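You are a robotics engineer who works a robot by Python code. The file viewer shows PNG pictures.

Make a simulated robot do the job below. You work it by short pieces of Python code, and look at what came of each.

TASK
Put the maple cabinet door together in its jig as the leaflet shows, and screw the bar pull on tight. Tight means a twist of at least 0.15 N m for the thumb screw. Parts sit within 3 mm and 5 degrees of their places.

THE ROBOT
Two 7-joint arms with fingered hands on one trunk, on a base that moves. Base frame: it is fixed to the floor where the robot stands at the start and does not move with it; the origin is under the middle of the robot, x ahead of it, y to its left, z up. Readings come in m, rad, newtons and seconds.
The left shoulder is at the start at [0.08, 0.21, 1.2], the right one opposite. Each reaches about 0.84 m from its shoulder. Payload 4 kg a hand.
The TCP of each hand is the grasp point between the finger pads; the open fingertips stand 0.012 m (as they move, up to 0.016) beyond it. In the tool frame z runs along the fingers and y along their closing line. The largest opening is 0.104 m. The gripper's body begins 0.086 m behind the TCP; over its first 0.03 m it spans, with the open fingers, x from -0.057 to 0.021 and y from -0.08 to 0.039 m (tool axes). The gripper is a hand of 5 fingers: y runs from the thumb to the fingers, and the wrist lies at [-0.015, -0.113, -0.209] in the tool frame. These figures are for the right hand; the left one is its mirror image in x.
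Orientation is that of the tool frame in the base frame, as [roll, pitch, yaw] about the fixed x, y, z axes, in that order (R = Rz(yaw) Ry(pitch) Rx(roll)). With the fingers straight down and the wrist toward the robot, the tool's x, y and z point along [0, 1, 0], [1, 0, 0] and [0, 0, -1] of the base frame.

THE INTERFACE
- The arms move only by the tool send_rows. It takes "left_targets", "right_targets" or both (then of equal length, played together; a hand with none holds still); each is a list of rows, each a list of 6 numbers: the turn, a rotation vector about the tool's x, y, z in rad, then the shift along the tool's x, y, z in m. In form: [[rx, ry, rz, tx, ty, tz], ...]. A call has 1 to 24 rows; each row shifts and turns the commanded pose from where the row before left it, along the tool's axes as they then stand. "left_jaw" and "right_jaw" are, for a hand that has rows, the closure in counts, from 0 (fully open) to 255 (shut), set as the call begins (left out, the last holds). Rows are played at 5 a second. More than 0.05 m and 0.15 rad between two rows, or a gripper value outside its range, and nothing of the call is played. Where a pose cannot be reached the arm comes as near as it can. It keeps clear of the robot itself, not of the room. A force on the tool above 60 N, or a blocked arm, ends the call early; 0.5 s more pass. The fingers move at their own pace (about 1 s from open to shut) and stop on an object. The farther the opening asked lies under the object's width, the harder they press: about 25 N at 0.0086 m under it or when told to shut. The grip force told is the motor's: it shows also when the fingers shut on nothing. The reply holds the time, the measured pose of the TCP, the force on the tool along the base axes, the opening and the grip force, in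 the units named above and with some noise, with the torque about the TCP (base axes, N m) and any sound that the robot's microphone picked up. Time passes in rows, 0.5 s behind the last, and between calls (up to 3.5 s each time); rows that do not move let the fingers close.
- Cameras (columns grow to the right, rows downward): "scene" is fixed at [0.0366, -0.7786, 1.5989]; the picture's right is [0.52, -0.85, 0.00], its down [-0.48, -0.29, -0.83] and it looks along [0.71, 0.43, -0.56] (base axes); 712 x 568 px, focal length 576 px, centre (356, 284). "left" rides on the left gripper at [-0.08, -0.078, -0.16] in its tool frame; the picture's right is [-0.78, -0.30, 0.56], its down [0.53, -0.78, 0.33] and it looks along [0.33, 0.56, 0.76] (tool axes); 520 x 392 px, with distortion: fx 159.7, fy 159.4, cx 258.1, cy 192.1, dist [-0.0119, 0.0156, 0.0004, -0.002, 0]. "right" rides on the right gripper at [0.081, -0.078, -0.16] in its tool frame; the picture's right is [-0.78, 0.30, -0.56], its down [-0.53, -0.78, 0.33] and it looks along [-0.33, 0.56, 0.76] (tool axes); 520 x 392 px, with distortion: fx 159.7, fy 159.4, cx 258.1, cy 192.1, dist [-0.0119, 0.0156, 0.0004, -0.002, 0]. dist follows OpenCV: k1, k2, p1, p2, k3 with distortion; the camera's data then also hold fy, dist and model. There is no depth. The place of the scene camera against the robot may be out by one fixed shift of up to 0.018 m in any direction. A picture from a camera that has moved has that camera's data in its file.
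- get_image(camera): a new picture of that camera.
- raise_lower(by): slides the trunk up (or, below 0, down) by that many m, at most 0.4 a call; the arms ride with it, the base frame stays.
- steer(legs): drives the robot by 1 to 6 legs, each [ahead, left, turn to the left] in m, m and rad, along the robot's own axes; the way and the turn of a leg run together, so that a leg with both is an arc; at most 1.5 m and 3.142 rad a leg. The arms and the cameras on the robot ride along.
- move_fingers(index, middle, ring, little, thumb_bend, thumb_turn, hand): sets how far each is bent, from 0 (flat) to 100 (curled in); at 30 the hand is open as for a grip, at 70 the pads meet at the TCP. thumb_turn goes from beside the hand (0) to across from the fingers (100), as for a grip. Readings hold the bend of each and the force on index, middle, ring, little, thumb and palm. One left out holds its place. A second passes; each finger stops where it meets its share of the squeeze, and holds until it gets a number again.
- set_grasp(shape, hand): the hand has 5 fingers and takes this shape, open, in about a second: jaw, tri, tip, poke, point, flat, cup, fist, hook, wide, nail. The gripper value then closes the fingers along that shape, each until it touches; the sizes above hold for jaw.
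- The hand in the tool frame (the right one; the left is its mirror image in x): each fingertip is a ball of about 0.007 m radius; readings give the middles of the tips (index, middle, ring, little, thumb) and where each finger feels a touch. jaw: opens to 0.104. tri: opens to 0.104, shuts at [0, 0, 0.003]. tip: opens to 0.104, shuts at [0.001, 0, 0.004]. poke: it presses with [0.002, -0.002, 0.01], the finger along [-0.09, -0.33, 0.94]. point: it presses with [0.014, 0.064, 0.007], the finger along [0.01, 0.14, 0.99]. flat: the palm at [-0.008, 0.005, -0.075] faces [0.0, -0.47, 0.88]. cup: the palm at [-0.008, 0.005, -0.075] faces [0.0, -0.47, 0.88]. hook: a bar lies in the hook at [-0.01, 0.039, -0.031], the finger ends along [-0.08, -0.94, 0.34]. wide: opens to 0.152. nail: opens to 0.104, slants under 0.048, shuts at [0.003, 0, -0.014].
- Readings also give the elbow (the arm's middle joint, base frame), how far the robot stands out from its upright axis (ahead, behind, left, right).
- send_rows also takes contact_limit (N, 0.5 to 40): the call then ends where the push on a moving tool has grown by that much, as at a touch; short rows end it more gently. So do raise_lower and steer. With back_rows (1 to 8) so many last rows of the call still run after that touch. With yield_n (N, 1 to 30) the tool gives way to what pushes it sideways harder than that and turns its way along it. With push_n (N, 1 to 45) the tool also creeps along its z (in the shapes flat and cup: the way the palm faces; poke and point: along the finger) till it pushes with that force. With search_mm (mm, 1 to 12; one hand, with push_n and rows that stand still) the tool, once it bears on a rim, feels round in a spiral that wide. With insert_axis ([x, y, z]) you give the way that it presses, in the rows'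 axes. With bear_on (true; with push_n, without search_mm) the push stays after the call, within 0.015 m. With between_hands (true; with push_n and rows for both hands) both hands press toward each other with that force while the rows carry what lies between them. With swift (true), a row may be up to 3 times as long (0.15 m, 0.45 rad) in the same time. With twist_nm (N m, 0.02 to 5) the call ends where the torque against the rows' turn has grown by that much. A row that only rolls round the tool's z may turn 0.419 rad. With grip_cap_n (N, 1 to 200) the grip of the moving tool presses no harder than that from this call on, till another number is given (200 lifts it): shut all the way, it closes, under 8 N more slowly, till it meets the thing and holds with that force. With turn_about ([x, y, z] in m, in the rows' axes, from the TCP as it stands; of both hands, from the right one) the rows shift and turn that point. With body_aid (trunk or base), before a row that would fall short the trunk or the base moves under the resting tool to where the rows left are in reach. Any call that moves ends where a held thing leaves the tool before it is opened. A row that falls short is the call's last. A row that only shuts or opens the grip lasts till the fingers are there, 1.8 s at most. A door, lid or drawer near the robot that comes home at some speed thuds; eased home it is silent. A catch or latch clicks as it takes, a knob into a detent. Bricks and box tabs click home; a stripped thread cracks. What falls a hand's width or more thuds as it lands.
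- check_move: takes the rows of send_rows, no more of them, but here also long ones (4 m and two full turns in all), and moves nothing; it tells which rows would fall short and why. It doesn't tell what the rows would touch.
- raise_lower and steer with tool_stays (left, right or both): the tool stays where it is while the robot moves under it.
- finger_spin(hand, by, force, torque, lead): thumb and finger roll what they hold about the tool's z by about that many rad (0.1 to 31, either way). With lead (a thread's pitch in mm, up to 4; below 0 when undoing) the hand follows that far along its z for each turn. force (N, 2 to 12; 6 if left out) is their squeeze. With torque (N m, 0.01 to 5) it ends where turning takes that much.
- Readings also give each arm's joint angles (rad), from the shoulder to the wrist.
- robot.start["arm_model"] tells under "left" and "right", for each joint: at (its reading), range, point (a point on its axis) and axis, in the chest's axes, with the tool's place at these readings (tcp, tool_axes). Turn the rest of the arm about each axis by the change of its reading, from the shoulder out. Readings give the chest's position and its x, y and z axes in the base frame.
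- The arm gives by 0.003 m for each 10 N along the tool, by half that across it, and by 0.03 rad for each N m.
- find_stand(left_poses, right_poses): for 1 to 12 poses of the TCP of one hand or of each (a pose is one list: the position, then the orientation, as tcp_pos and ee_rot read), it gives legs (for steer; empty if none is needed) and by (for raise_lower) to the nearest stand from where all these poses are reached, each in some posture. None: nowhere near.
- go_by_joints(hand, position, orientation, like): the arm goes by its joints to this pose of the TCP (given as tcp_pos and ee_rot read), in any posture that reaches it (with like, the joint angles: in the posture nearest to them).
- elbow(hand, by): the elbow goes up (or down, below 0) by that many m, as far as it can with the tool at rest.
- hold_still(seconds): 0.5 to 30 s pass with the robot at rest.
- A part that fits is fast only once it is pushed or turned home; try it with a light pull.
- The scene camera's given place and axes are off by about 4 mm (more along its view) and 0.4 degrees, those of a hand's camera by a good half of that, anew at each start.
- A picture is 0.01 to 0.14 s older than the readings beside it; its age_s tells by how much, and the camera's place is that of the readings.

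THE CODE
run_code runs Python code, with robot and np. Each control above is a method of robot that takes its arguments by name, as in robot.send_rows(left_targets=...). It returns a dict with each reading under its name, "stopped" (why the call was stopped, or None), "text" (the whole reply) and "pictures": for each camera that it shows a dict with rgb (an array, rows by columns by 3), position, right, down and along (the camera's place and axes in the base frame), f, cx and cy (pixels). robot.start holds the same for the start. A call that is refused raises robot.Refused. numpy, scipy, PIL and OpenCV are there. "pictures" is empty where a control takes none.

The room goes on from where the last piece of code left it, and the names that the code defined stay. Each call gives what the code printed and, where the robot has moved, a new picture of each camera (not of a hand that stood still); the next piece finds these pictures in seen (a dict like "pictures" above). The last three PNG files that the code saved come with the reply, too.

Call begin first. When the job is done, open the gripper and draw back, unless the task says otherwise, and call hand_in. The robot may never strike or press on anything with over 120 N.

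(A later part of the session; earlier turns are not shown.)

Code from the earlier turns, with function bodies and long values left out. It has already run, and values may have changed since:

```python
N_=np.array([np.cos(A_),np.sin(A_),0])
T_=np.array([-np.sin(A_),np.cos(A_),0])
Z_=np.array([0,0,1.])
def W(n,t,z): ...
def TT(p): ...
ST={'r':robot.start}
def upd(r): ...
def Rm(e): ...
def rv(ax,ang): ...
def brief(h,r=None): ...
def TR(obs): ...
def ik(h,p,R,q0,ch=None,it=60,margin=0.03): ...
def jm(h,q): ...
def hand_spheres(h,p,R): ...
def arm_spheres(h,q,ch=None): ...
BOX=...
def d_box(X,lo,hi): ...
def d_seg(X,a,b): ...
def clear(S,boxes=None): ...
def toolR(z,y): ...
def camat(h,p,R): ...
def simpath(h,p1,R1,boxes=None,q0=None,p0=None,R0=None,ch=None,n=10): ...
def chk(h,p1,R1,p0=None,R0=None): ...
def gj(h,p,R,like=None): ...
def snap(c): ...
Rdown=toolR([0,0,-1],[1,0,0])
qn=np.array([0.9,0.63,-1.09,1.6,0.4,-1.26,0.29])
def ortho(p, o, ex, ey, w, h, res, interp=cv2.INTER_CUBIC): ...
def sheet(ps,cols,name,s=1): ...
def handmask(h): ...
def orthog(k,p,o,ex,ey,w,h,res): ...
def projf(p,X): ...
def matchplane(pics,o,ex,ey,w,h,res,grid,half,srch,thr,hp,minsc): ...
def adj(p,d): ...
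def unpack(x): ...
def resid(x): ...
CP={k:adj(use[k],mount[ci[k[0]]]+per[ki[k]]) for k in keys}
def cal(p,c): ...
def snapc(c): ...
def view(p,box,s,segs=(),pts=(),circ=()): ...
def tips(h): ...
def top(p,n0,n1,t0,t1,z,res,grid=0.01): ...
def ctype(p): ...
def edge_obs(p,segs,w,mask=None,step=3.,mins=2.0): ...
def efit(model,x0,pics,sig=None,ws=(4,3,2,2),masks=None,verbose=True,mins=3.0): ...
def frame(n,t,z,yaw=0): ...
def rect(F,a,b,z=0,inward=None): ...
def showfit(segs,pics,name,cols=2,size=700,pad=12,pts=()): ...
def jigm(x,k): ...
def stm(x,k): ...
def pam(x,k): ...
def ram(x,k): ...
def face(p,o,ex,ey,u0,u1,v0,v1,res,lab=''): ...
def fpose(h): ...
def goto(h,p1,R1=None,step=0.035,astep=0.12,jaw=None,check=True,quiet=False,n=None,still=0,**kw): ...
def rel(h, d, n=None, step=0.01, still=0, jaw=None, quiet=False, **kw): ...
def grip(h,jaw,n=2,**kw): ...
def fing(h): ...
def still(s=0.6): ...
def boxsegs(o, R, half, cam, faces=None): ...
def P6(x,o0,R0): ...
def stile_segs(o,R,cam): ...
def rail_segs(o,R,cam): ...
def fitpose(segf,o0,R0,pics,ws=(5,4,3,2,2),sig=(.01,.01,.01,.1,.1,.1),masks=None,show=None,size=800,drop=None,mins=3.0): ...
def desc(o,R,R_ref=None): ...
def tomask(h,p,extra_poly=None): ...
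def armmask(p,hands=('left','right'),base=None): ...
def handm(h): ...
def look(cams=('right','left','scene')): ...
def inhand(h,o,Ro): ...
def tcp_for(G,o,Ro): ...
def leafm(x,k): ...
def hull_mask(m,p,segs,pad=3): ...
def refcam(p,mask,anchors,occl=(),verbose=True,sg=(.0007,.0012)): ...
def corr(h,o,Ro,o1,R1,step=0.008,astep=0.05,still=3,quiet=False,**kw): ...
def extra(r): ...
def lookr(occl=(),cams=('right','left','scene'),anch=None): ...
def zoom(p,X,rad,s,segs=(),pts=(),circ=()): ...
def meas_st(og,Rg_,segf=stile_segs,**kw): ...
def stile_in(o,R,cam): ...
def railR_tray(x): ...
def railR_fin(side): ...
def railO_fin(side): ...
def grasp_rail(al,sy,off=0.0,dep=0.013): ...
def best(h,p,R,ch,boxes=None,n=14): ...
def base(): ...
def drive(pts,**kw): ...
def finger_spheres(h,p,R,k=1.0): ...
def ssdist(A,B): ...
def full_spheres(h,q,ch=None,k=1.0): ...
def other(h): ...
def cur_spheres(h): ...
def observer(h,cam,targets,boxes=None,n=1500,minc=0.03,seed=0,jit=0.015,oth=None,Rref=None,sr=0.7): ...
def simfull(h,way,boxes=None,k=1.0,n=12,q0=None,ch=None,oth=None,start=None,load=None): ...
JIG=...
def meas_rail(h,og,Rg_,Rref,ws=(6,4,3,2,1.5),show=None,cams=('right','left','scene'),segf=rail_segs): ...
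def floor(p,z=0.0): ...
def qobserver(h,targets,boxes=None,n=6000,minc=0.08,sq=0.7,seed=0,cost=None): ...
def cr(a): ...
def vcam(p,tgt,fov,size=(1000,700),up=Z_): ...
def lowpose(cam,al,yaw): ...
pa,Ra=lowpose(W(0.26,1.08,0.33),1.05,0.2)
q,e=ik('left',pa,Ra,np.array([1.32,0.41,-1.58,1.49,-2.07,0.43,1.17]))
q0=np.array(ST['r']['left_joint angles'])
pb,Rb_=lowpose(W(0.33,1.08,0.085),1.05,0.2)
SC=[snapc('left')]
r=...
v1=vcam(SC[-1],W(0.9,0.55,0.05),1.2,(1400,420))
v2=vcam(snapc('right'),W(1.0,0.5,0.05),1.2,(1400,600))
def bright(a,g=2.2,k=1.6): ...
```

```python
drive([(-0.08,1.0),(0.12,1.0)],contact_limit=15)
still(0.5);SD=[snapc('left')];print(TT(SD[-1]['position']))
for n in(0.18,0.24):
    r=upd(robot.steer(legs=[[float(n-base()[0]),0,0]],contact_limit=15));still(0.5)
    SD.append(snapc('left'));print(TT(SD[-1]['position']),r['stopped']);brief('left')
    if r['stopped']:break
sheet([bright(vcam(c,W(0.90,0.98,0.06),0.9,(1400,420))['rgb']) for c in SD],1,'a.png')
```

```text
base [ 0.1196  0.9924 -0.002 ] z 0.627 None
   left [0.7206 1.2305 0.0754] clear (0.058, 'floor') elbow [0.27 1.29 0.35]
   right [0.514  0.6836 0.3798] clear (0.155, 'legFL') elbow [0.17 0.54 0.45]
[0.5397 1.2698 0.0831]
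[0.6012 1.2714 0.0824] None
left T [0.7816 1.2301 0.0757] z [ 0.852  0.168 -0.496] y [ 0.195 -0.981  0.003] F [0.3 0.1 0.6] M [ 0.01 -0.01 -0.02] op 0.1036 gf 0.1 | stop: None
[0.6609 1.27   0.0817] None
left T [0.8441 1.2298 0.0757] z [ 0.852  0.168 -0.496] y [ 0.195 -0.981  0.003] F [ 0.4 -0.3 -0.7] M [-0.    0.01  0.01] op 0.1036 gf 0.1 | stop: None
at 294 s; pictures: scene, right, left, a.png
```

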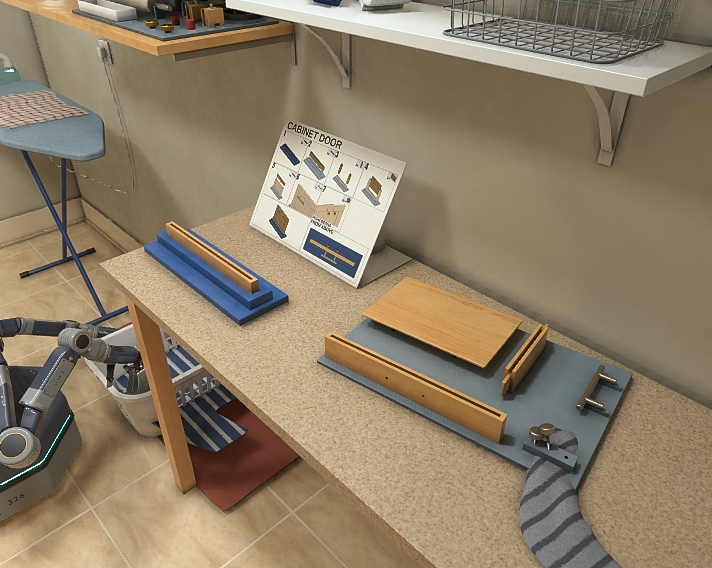

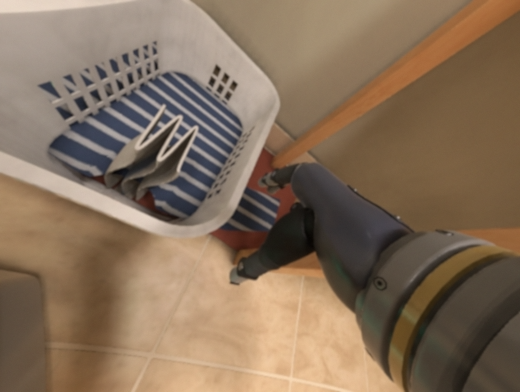

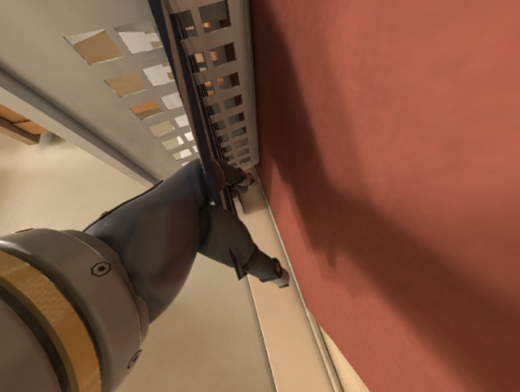

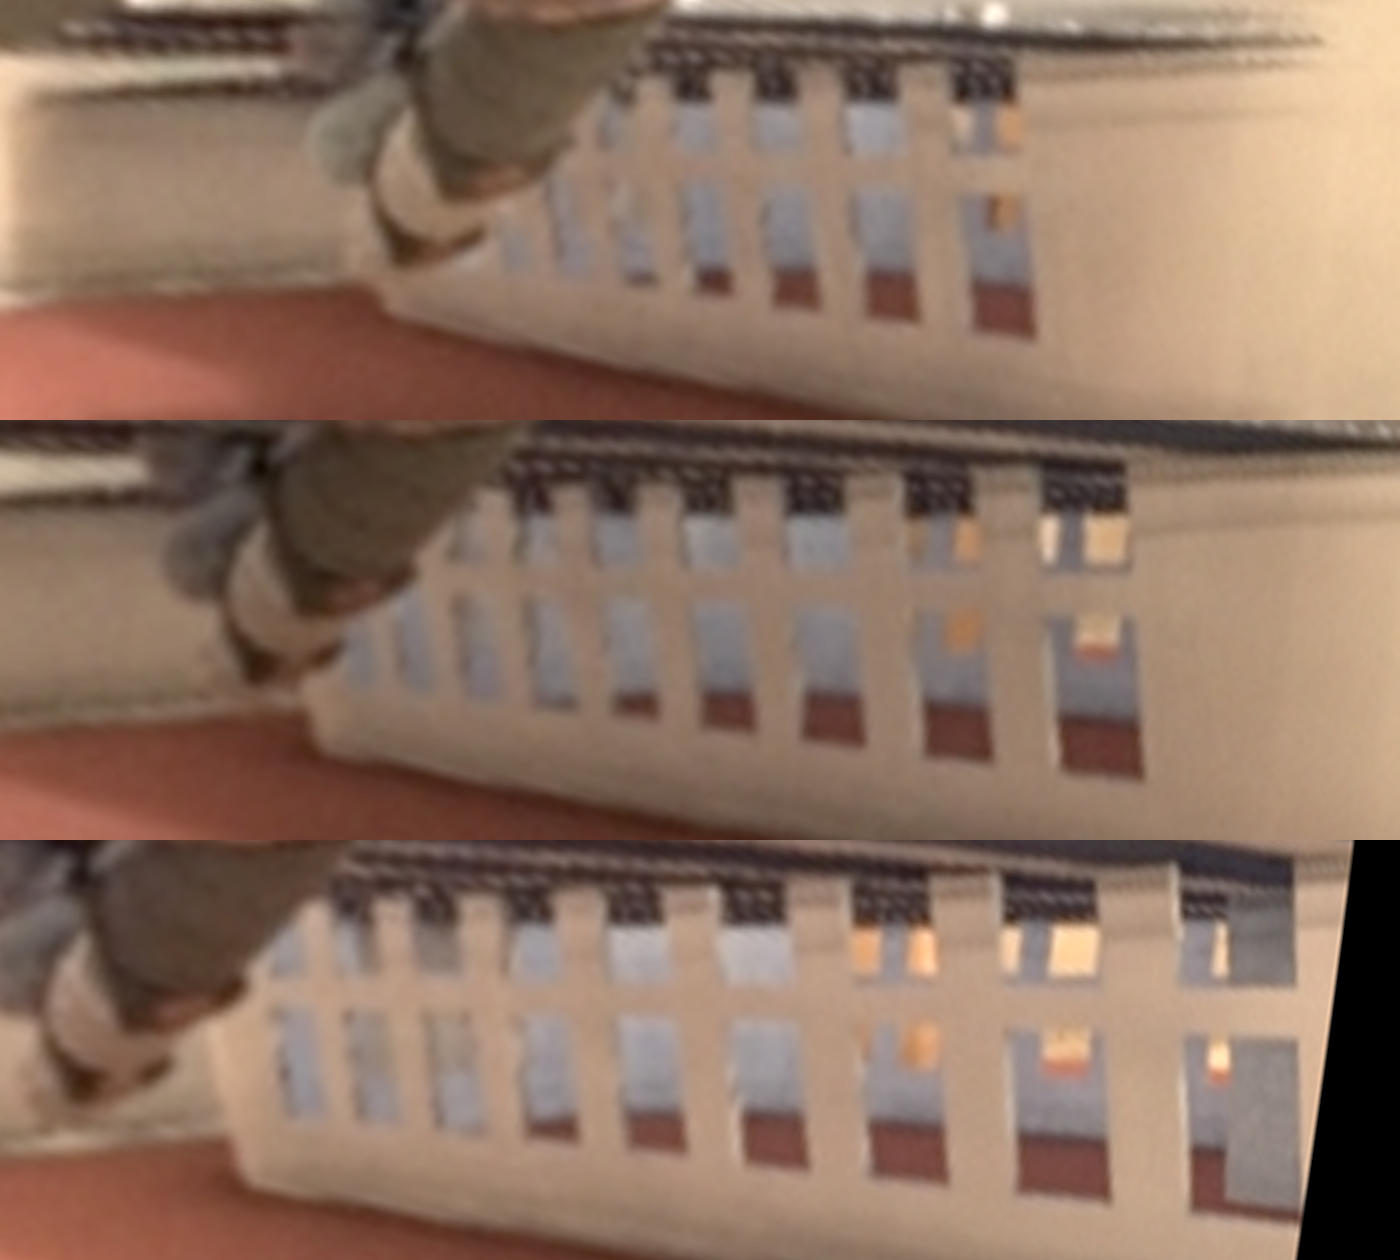

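```python
BOX['basket']=([0.60,0.68,0],[1.19,1.04,0.27])
for cam,yw in((W(0.66,1.30,0.095),-0.35),(W(0.70,1.30,0.095),-0.35),(W(0.68,1.30,0.06),-0.35)):
    w=lowpose(cam,1.05,yw);q,sm=simfull('left',[w])
    if sm[0,0]>0.012:
        r=goto('left',*w,step=0.015,astep=0.08,still=2,contact_limit=10)
        if r:SD.append(snapc('left'))
sheet([bright(vcam(c,W(0.83,0.98,0.06),1.1,(1400,420))['rgb']) for c in SD[3:]],1,'a.png')
```

```text
sim [ 0.7   0.57 -1.11  0.52 -1.03  1.02 -0.2 ] clear (0.054, 'basket') other 0.378 err 0.0000 jm 0.49
left T [0.8009 1.1645 0.0857] z [ 0.815 -0.297 -0.498] y [-0.343 -0.94  -0.001] F [-0.2 -1.1 -1.1] M [0.01 0.02 0.02] op 0.1036 gf 0.0 | stop: None
  sim [ 0.4   0.73 -0.97  0.15 -0.87  1.1  -0.33] clear (0.052, 'basket') other 0.379 err 0.0002 jm 0.12
left T [0.8388 1.1674 0.0837] z [ 0.816 -0.296 -0.496] y [-0.341 -0.94   0.   ] F [-0.7  0.8 -0.4] M [-0.01  0.02 -0.04] op 0.1036 gf 0.1 | stop: None
  sim [ 0.35  0.7  -0.93  0.03 -0.81  1.12 -0.45] clear (0.036, 'floor') other 0.376 err 0.0075 jm 0.00
NOT MOVED: left hand would fall short: row 1 (row 1: joint 4 at its end (1 is at the shoulder); short by 0.017 m and 0.0 rad; no clear posture reaches the last pose from here; it does with the base 0.1 m ahead and 0.0 to the left; it does with the tool turned by [0.209, -0.157, 0.454] rad about the base axes; with body_aid the robot looks for a place from which the rows are in reach)
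left fingertips at the last pose, as now bent (base frame): [[1.059, 0.869, 0.044], [1.066, 0.862, 0.058], [1.07, 0.859, 0.075], [1.064, 0.867, 0.098], [1.128, 0.963, 0.05]]
at 300 s; pictures: scene, left, a.png
```

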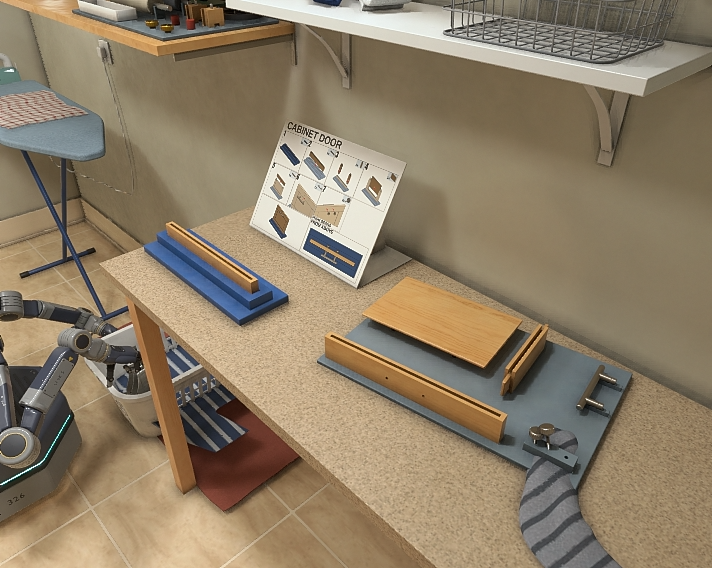

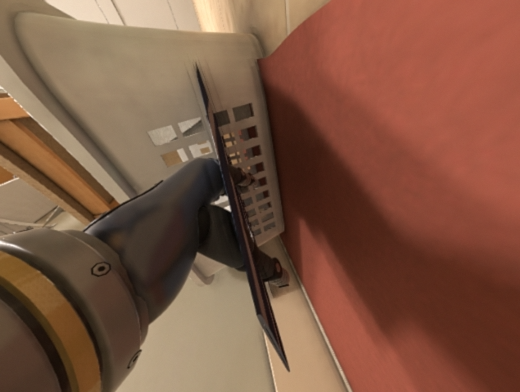

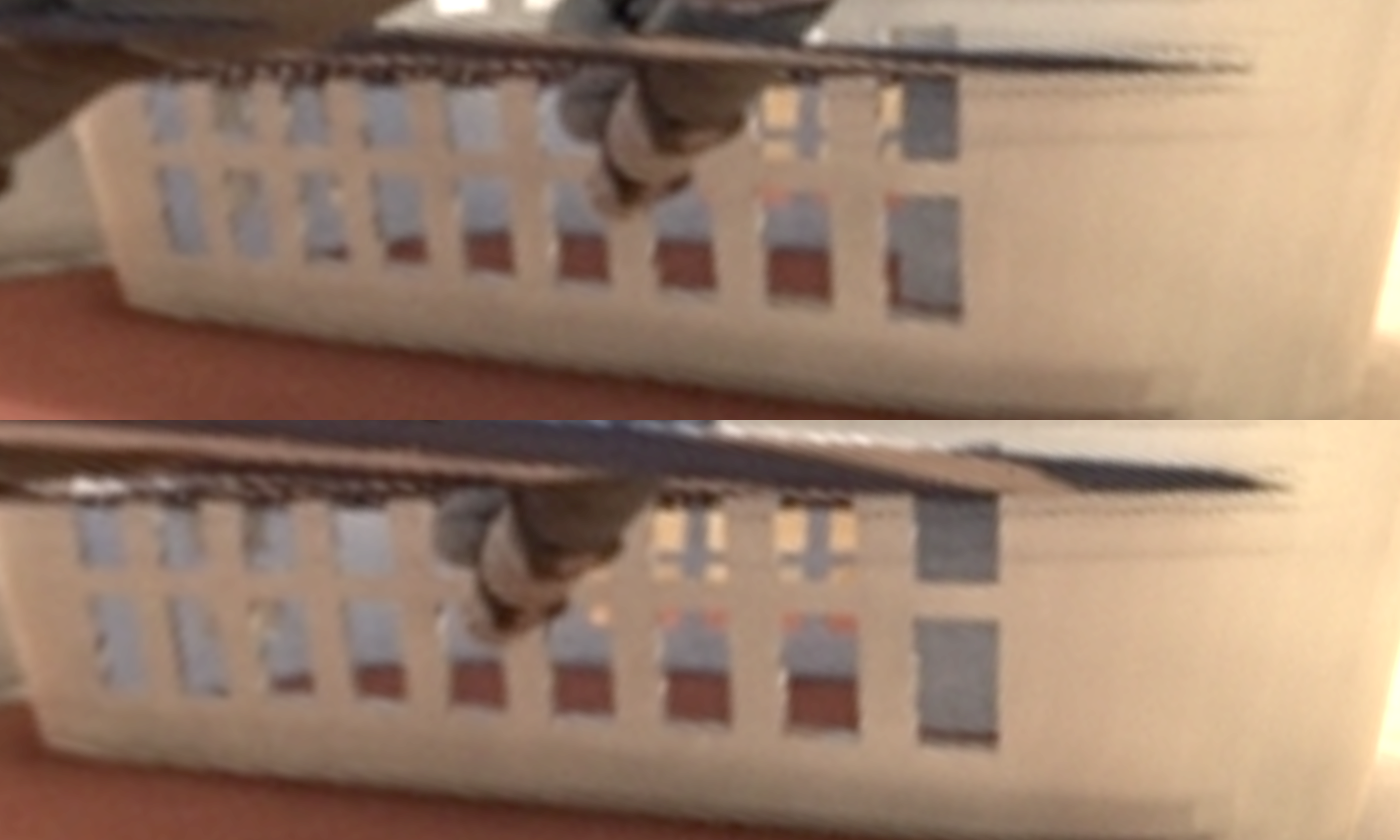

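```python
goto('left',*lowpose(W(0.62,1.30,0.13),1.05,0.1),step=0.02)
goto('left',*lowpose(W(0.58,1.28,0.33),1.05,0.1),step=0.03)
drive([(-0.1,0.9)])
r=upd(robot.raise_lower(by=0.38));r=upd(robot.raise_lower(by=0.32));print(r['chest position'])
pl_=W(0.32,1.15,1.08);q,e=ik('left',pl_,Rdown,qn);gj('left',pl_,Rdown,q);print(ST['r']['left_joint angles']);brief('right')
```

```text
left T [0.8036 1.2402 0.1208] z [ 0.861  0.085 -0.502] y [ 0.098 -0.995  0.001] F [ 1.2 -0.9 -0.6] M [-0.02 -0.01  0.03] op 0.1036 gf 0.1 | stop: None
left T [0.7633 1.2202 0.3201] z [ 0.864  0.084 -0.496] y [ 0.098 -0.995  0.002] F [ 0.7  0.2 -0.6] M [0.02 0.01 0.02] op 0.1036 gf 0.0 | stop: None
base [-0.1025  0.9018 -0.003 ] z 0.6271 None
   left [0.421  1.1283 0.3195] clear (0.243, 'basket') elbow [-0.06  1.24  0.36]
   right [0.2917 0.592  0.3792] clear (0.313, 'legFL') elbow [-0.06  0.45  0.45]
[0.134, 0.8987, 1.3255]
left T [0.3196 1.1506 1.0783] z [ 0.002 -0.003 -1.   ] y [ 1.    -0.005  0.002] F [-0.2  0.1  0.4] M [-0.   -0.02  0.04] op 0.1036 gf 0.1 | stop: None
[1.18, 0.572, -1.107, 2.199, 0.49, -1.721, 0.298]
right T [0.2915 0.5916 1.08  ] z [-0.006 -0.006 -1.   ] y [ 1.    -0.014 -0.006] F [-0.4  0.2 -0.1] M [-0.01 -0.02  0.01] op 0.102 gf 0.0 | stop: None
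at 322 s; pictures: scene, right, left
```

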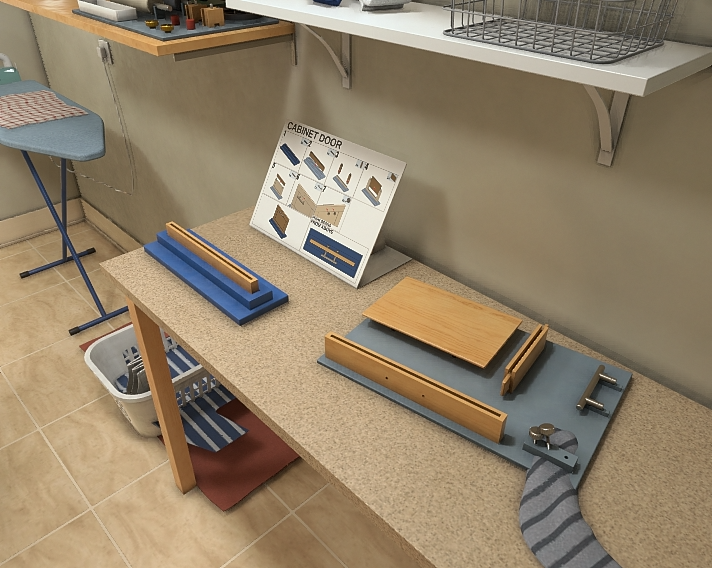

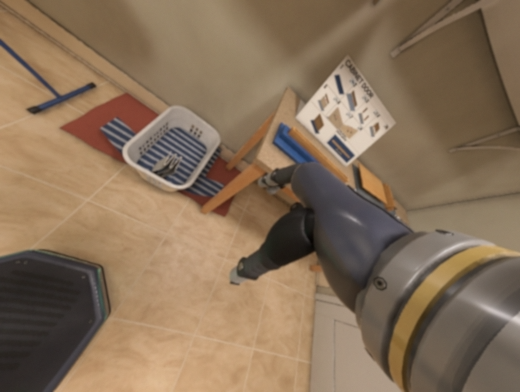

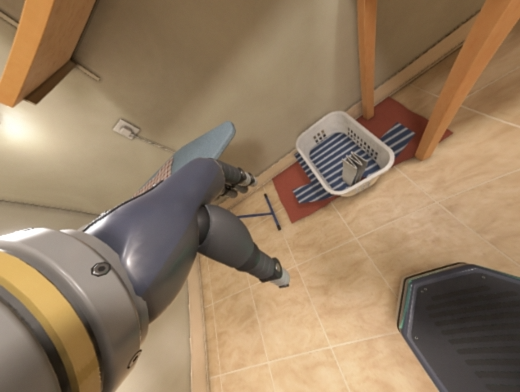

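```python
BOX['table']=([0.575,-0.86,0.74],[1.19,0.545,0.862])
goto('right',W(0.25,0.55,1.12),Rdown)
drive([(-0.1,0.70),(0.29,0.70)],contact_limit=20)
ob=observer('left',W(0.86,0.85,1.0),[W(1.1,0.45,0.87),W(1.15,0.1,0.87),W(1.1,0.85,0.0)],JIG,minc=0.05,n=3000,jit=0.03,Rref=rv(Z_,-0.9)@rv(T_,-0.3)@Rdown,sr=0.5);print(TT(ob[0]),ob[2])
mid=W(0.75,0.95,0.98)
q,sm=simfull('left',[(mid,ob[1]),ob[:2]],JIG)
if sm[:,0].min()>0.04:
    goto('left',mid,ob[1]);goto('left',ob[0],ob[1],step=0.025,still=2)
    c=snapc('left');sheet([vcam(c,W(1.1,0.35,0.88),1.0,(1000,600)),vcam(c,W(1.05,0.85,0.1),0.9,(1000,600))],1,'a.png')
```

```text
right T [0.2493 0.5506 1.1208] z [ 0.002  0.002 -1.   ] y [ 1.    -0.004  0.002] F [ 0.5  0.7 -0.4] M [ 0.02 -0.   -0.03] op 0.102 gf 0.2 | stop: None
base [ 0.2882  0.6967 -0.012 ] z 1.3284 None
   left [0.7107 0.9438 1.0795] clear (0.134, 'woodshelf') elbow [0.41 1.06 1.07]
   right [0.6395 0.3447 1.1195] clear (0.205, 'woodshelf') elbow [0.29 0.25 1.17]
[0.9739 0.79   0.8865] [ 0.2848  0.9097 -1.0061  0.4933  1.8227 -0.6257 -1.3172]
  sim [ 1.49  0.44 -1.19  1.65  1.26 -1.29 -1.04] clear (0.138, 'woodshelf') other 0.380 err 0.0000 jm 0.33
  sim [ 0.26  0.88 -0.86  0.49  1.68 -0.66 -1.31] clear (0.146, 'wall') other 0.376 err 0.0002 jm 0.46
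left T [0.7499 0.9503 0.9805] z [ 0.214 -0.25  -0.944] y [ 0.666 -0.67   0.328] F [-0.5 -0.7 -0.4] M [0.01 0.   0.  ] op 0.1036 gf 0.0 | stop: None
left T [0.9748 0.7882 0.8873] z [ 0.218 -0.244 -0.945] y [ 0.66  -0.676  0.327] F [-0.2 -0.4  0.2] M [ 0.01 -0.02  0.  ] op 0.1036 gf 0.0 | stop: None
at 341 s; pictures: scene, right, left, a.png
```

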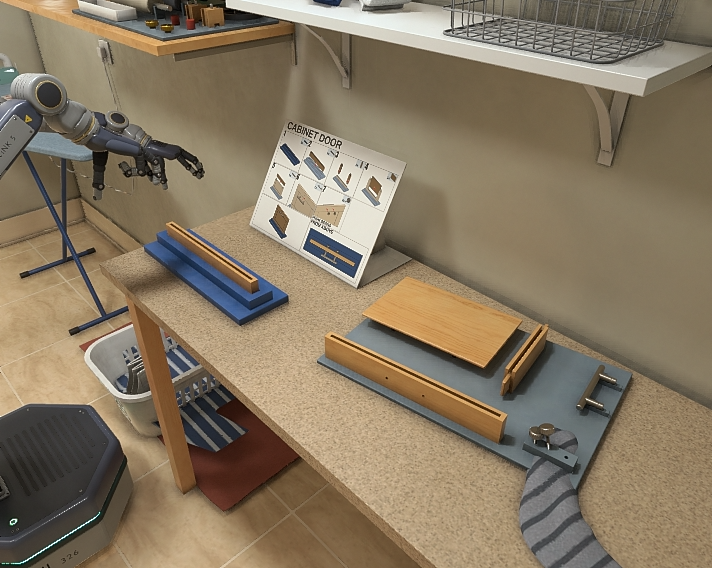

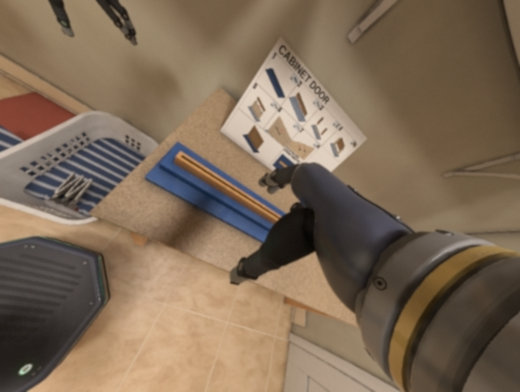

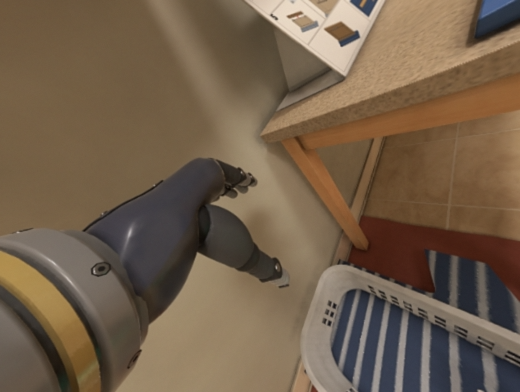

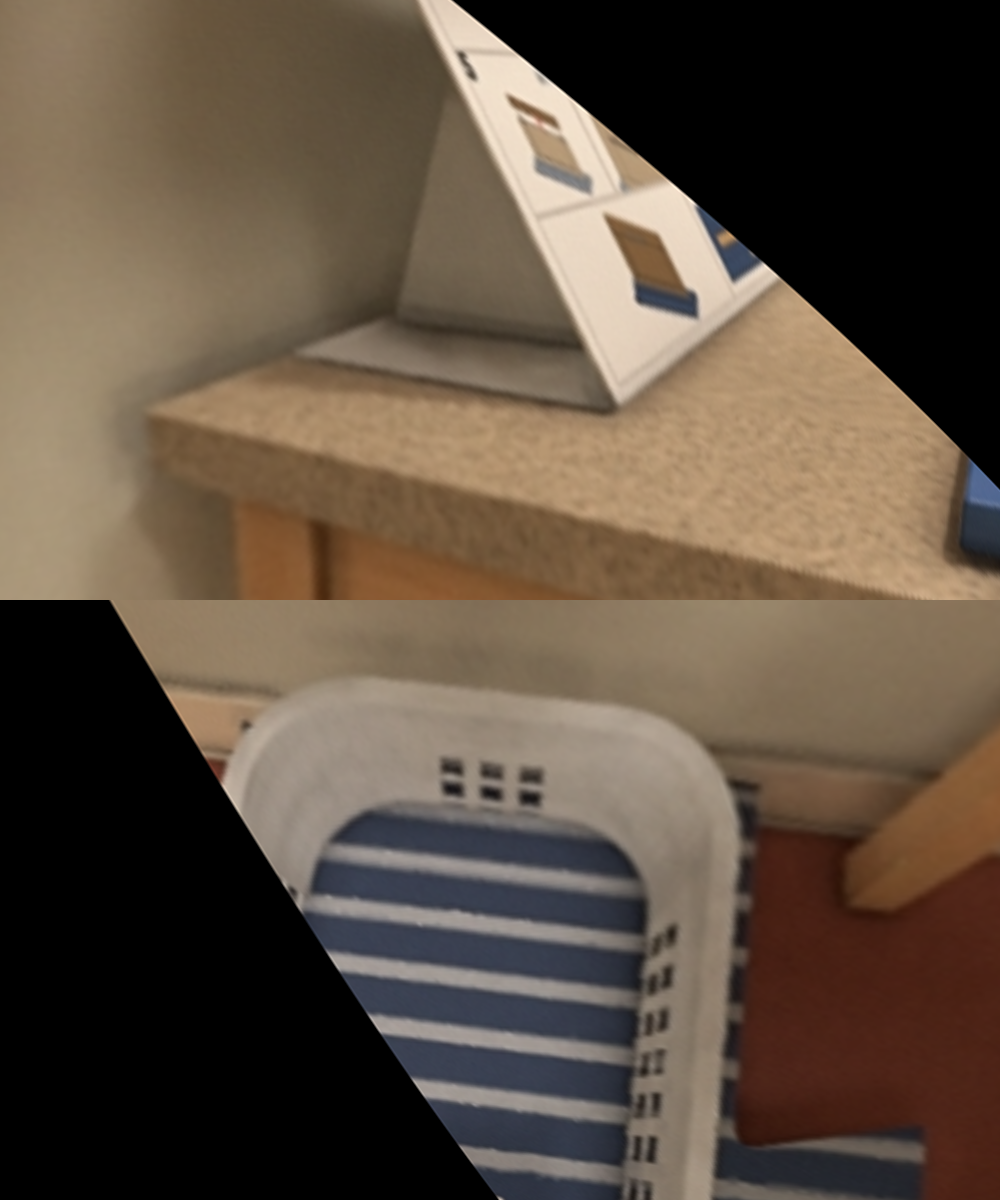

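```python
goto('left',mid,ob[1]);goto('left',W(0.62,0.95,1.05),Rdown)
drive([(-0.05,0.80)],contact_limit=20)
ob=qobserver('right',[W(0.3,0.1,0),W(-0.8,0.1,0),W(-0.4,-0.6,0)],JIG,n=15000);print(TT(ob[0]),ob[2])
q0=np.array(ST['r']['right_joint angles']);print([clear(full_spheres('right',q0+(ob[2]-q0)*f),JIG) for f in np.linspace(0,1,6)])
gj('right',ob[0],ob[1],ob[2]);still()
CP['fl7']=snapc('right');CP['fl8']=snapc('left');sheet([CP['fl7'],floor(CP['fl7'])],2,'a.png',1.6)
```

```text
left T [0.7504 0.9507 0.9781] z [ 0.217 -0.245 -0.945] y [ 0.666 -0.67   0.326] F [-0.1 -0.4  0. ] M [0.02 0.01 0.03] op 0.1036 gf 0.1 | stop: None
left T [0.6187 0.9505 1.0522] z [ 0.001 -0.004 -1.   ] y [1.    0.001 0.001] F [0.3 0.2 0.3] M [-0.05 -0.01 -0.03] op 0.1036 gf 0.0 | stop: None
base [-0.0532  0.7937  0.009 ] z 1.3279 None
   left [0.2747 1.0534 1.0511] clear (0.435, 'iron') elbow [-0.    0.95  1.03]
   right [0.3038 0.4474 1.1195] clear (0.4, 'table') elbow [-0.05  0.35  1.17]
331
[0.1901 0.4865 1.066 ] [ 1.6675  1.1546 -1.544   2.3656  1.1566 -1.8071  0.1082]
[(0.323, 'table'), (0.32, 'table'), (0.321, 'table'), (0.329, 'table'), (0.341, 'table'), (0.357, 'table')]
right T [0.1907 0.4866 1.0661] z [-0.409 -0.343 -0.846] y [ 0.775  0.359 -0.52 ] F [-0.3  0.3 -0.4] M [-0.02  0.03  0.03] op 0.102 gf 0.1 | stop: None
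at 355 s; pictures: scene, right, left, a.png
```

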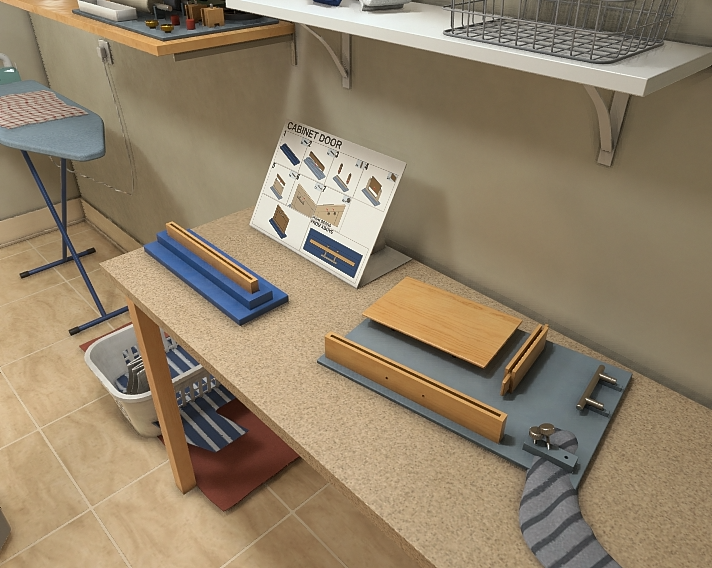

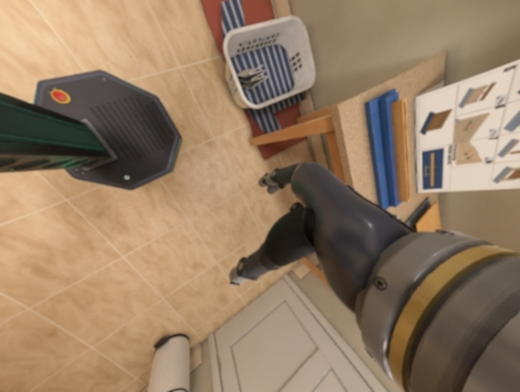

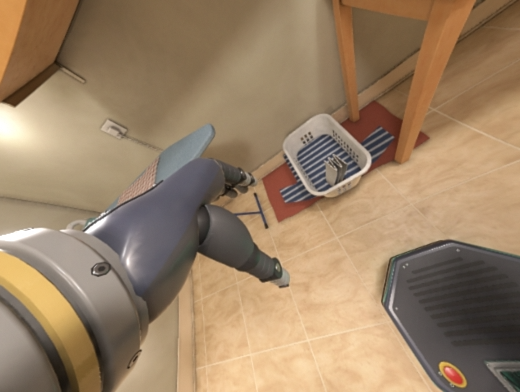

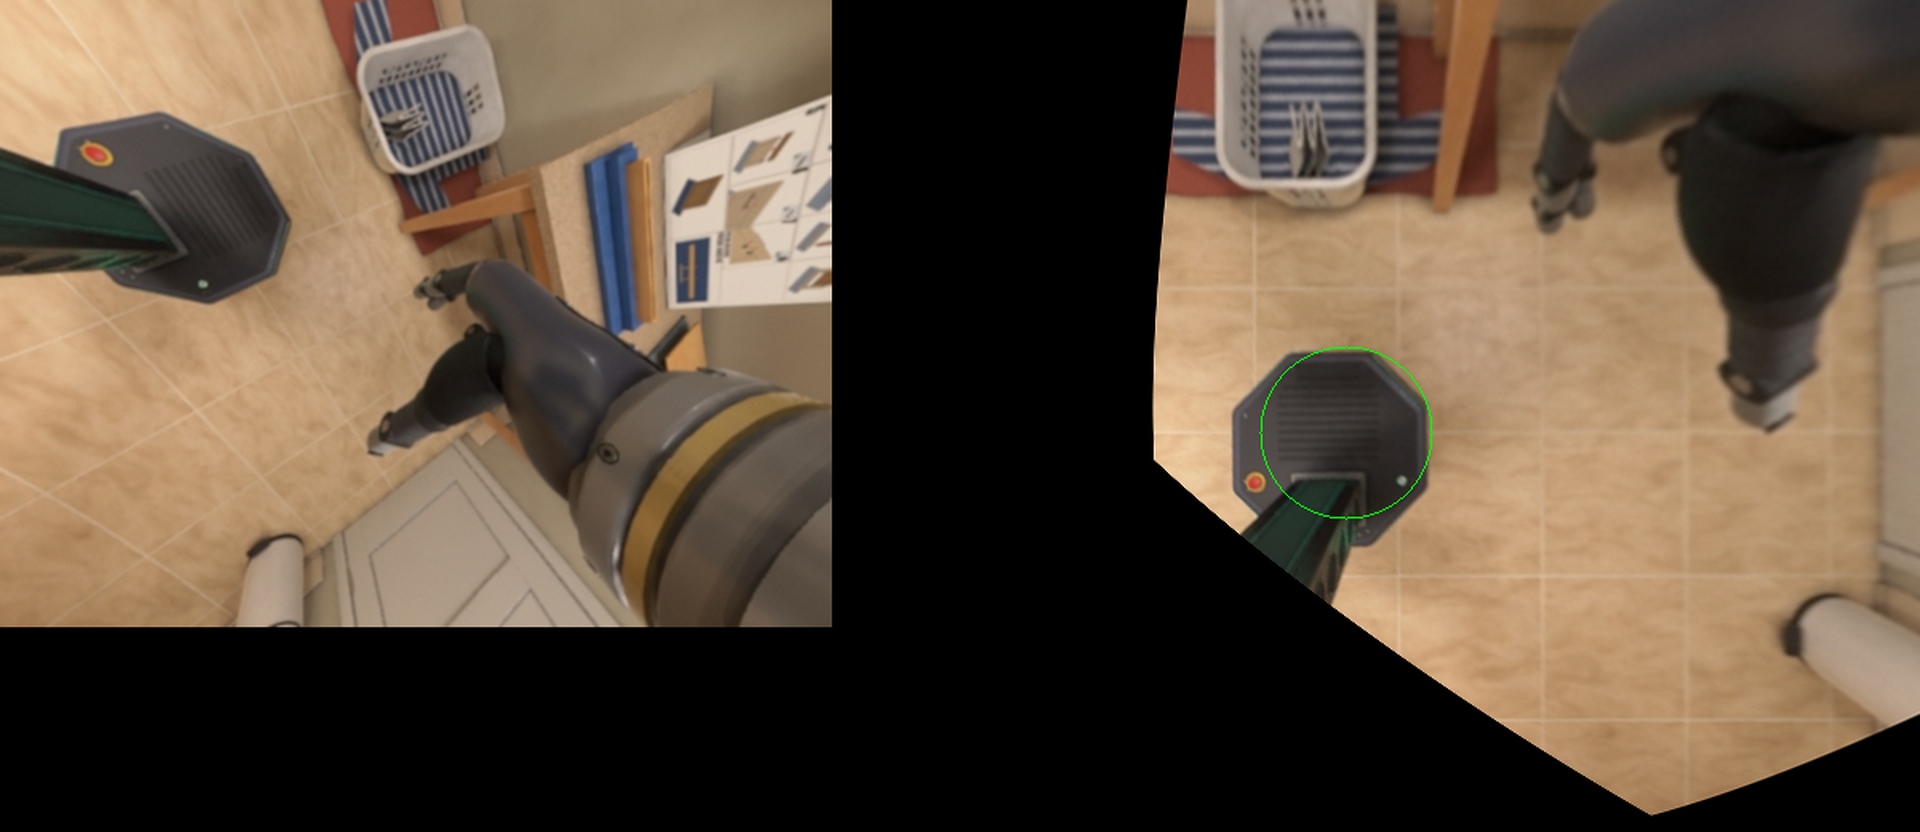

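```python
goto('right',W(0.30,0.50,1.12),Rdown);goto('left',W(0.32,1.05,1.12),Rdown)
r=upd(robot.raise_lower(by=-0.36));r=upd(robot.raise_lower(by=-0.34));print(r['chest position'])
drive([(0.15,0.80)],contact_limit=20);still()
CP['b4']=snapc('left');CP['b5']=snapc('right')
sheet([top(CP[k],0.5,1.25,0.55,1.2,z,0.0015,0.05) for z in(0.26,0.30) for k in('b4','b5','fl0','s0')],4,'a.png')
```

```text
right T [0.3002 0.5008 1.1211] z [-0.005  0.001 -1.   ] y [ 1.     0.005 -0.005] F [-0.  -0.6 -0.9] M [0.   0.02 0.  ] op 0.102 gf 0.0 | stop: None
left T [0.32   1.0503 1.1198] z [ 0.001 -0.    -1.   ] y [ 1.    -0.005  0.001] F [-0.4 -0.5  0.2] M [-0.02  0.04  0.02] op 0.1036 gf 0.1 | stop: None
[0.1536, 0.782, 0.6282]
base [0.1499 0.7993 0.    ] z 0.629 None
   left [0.5261 1.0508 0.4211] clear (0.212, 'basket') elbow [0.28 1.15 0.37]
   right [0.4976 0.5022 0.4205] clear (0.103, 'legFL') elbow [0.18 0.34 0.46]
at 373 s; pictures: scene, right, left, a.png
```

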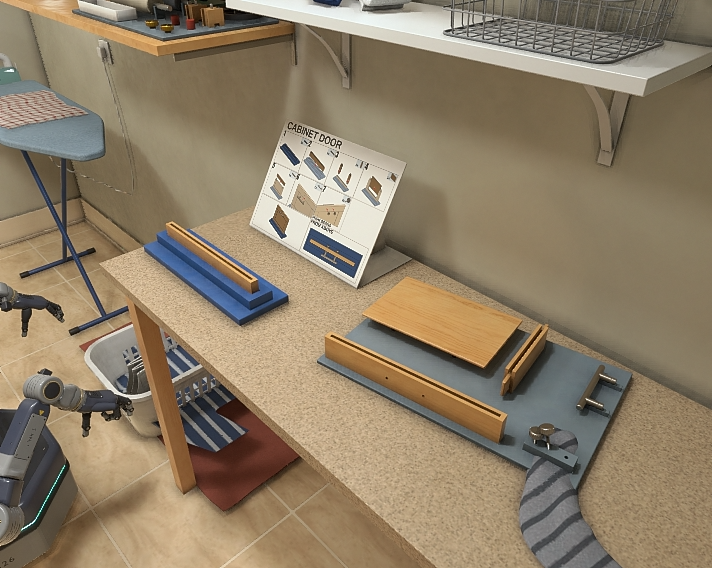

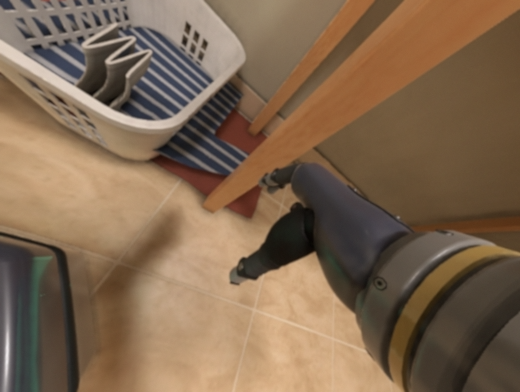

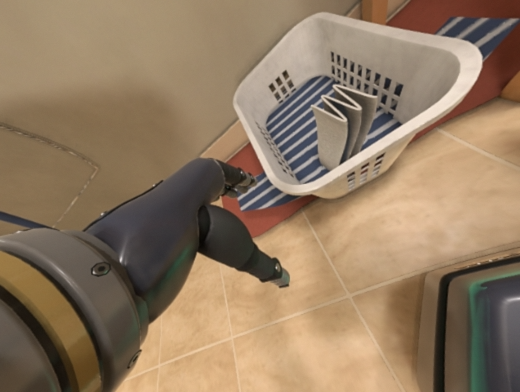

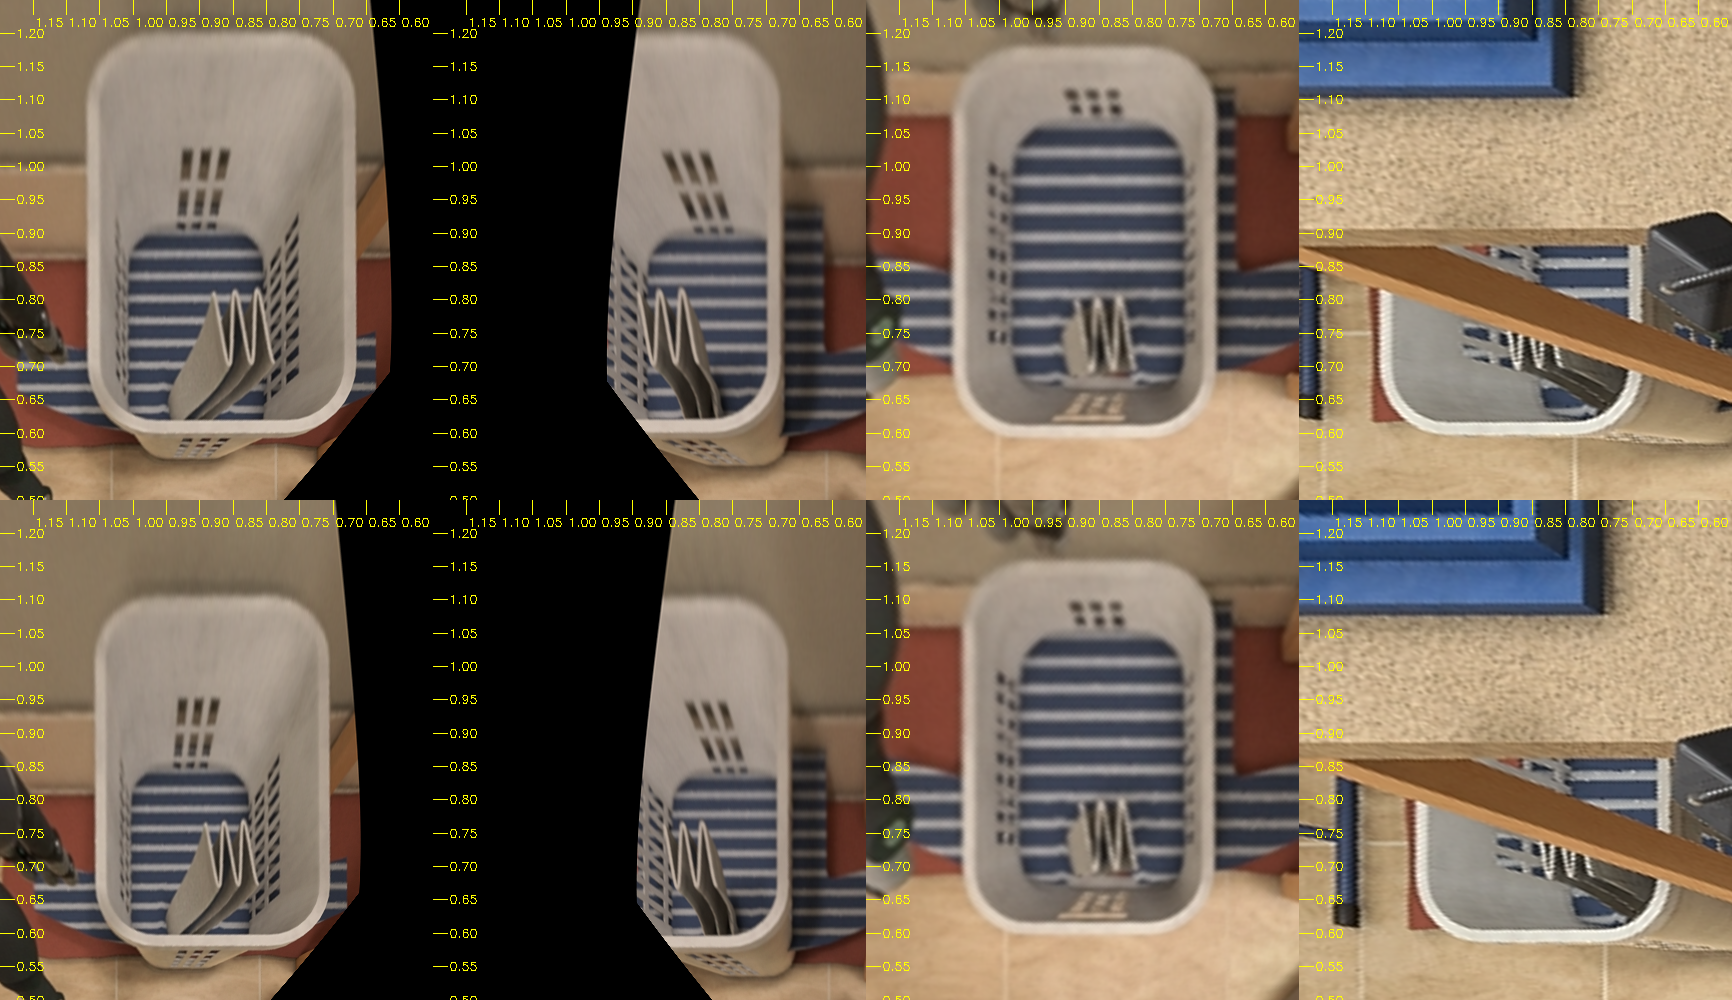

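```python
goto('right',W(0.42,0.50,0.42),Rdown)
goto('left',W(0.72,1.048,0.31),Rdown,jaw=250,still=2)
r=rel('left',[0,0,-0.06],step=0.003,contact_limit=2.0,still=2);fing('left');print(r.get('left_touch'))
```

```text
NOT MOVED: right hand would fall short: row 2 (row 2: the arm would meet the robot's body; short by 0.025 m and 0.0 rad; the last pose is in reach with the trunk moved by 0.1 m; with body_aid the robot looks for a place from which the rows are in reach)
right fingertips at the last pose, as now bent (base frame): [[0.595, 0.368, 0.416], [0.591, 0.351, 0.415], [0.523, 0.352, 0.474], [0.519, 0.341, 0.48], [0.479, 0.389, 0.417]]
left T [0.7203 1.0481 0.3102] z [ 0.005 -0.    -1.   ] y [ 1.    -0.005  0.005] F [-0.3 -0.1  0.5] M [-0.03 -0.01  0.01] op 0.0227 gf 0.1 | stop: None
left T [0.722  1.0477 0.2816] z [ 0.002  0.    -1.   ] y [1.    0.002 0.002] F [-0.8  1.1  0.1] M [-0.02 -0.01 -0.01] op 0.0024 gf 0.1 | stop: stopped in row 11 (left hand): the force on the tool changed by as much as was asked; the commanded pose now lies on the row's line, as far along as the tool got
  > stopped in row 11 (left hand): the force on the tool changed by as much as was asked; the commanded pose now lies on the row's line, as far along as the tool got
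  fingers [0.1, 0.1, 0.1, 0.1, 0.1, 0.1] bend [69.0, 70.0, 69.0, 69.0, 69.0, 100.0] tips [[-5.5, 7.4, 4.3], [11.6, 7.6, 3.5], [27.1, 7.4, -0.5], [42.4, 10.6, -12.4], [0.8, -8.4, 3.0]]
None
at 379 s; pictures: scene, left
```

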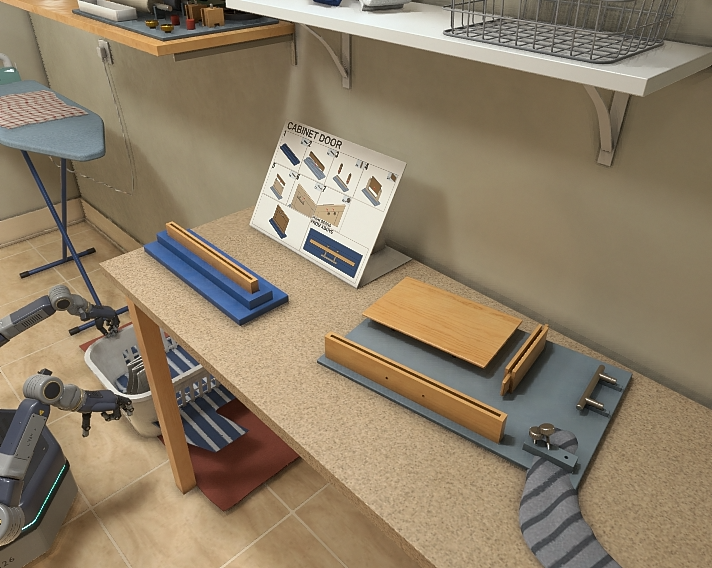

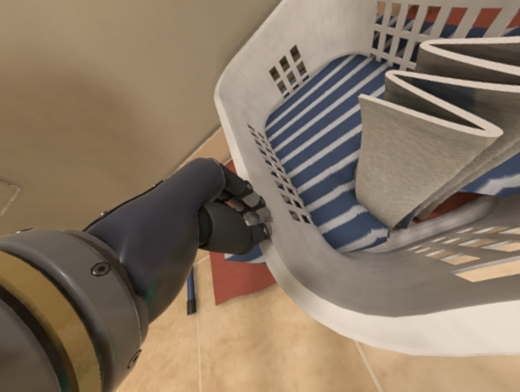

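```python
r=rel('left',[0,0,-0.008],step=0.001,contact_limit=4.0,still=2);fing('left');print(r.get('left_touch'))
rel('left',[0,0,0.03],step=0.015)
ims=[]
for p_,yw in((W(0.78,0.98,0.31),0),(W(0.76,0.90,0.32),0),(W(0.73,0.84,0.32),0)):
    r=goto('left',p_,rv(Z_,yw)@Rdown,step=0.02,still=2,contact_limit=4,quiet=True)
    if r is None:break
    print(r['stopped']);ims.append(snapc('left'))
sheet([bright(vcam(c,W(0.72,0.86,0.05),1.0,(600,600),up=N_)['rgb'],k=1.3) for c in ims],3,'a.png')
```

```text
left T [0.7222 1.0473 0.2813] z [ 0.002  0.    -1.   ] y [1.    0.002 0.002] F [-0.3  0.1  2.2] M [ 0.    0.03 -0.02] op 0.0035 gf 0.0 | stop: stopped in row 4 (left hand): the force on the tool changed by as much as was asked; the commanded pose now lies on the row's line, as far along as the tool got
  > stopped in row 4 (left hand): the force on the tool changed by as much as was asked; the commanded pose now lies on the row's line, as far along as the tool got
  fingers [0.0, 0.1, 0.0, 0.1, 1.8, 0.1] bend [69.0, 70.0, 69.0, 69.0, 69.0, 100.0] tips [[-5.5, 7.4, 4.3], [11.6, 7.6, 3.5], [27.1, 7.4, -0.5], [42.4, 10.6, -12.4], [0.8, -8.4, 3.0]]
[None, None, None, None, [0.0002, -0.0111, 0.0126]]
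left T [0.7199 1.0475 0.3112] z [ 0.005 -0.001 -1.   ] y [1.    0.006 0.005] F [-0.1  0.4 -0.7] M [-0.02  0.    0.02] op 0.0038 gf 0.1 | stop: None
None
None
None
at 392 s; pictures: scene, left, a.png
```

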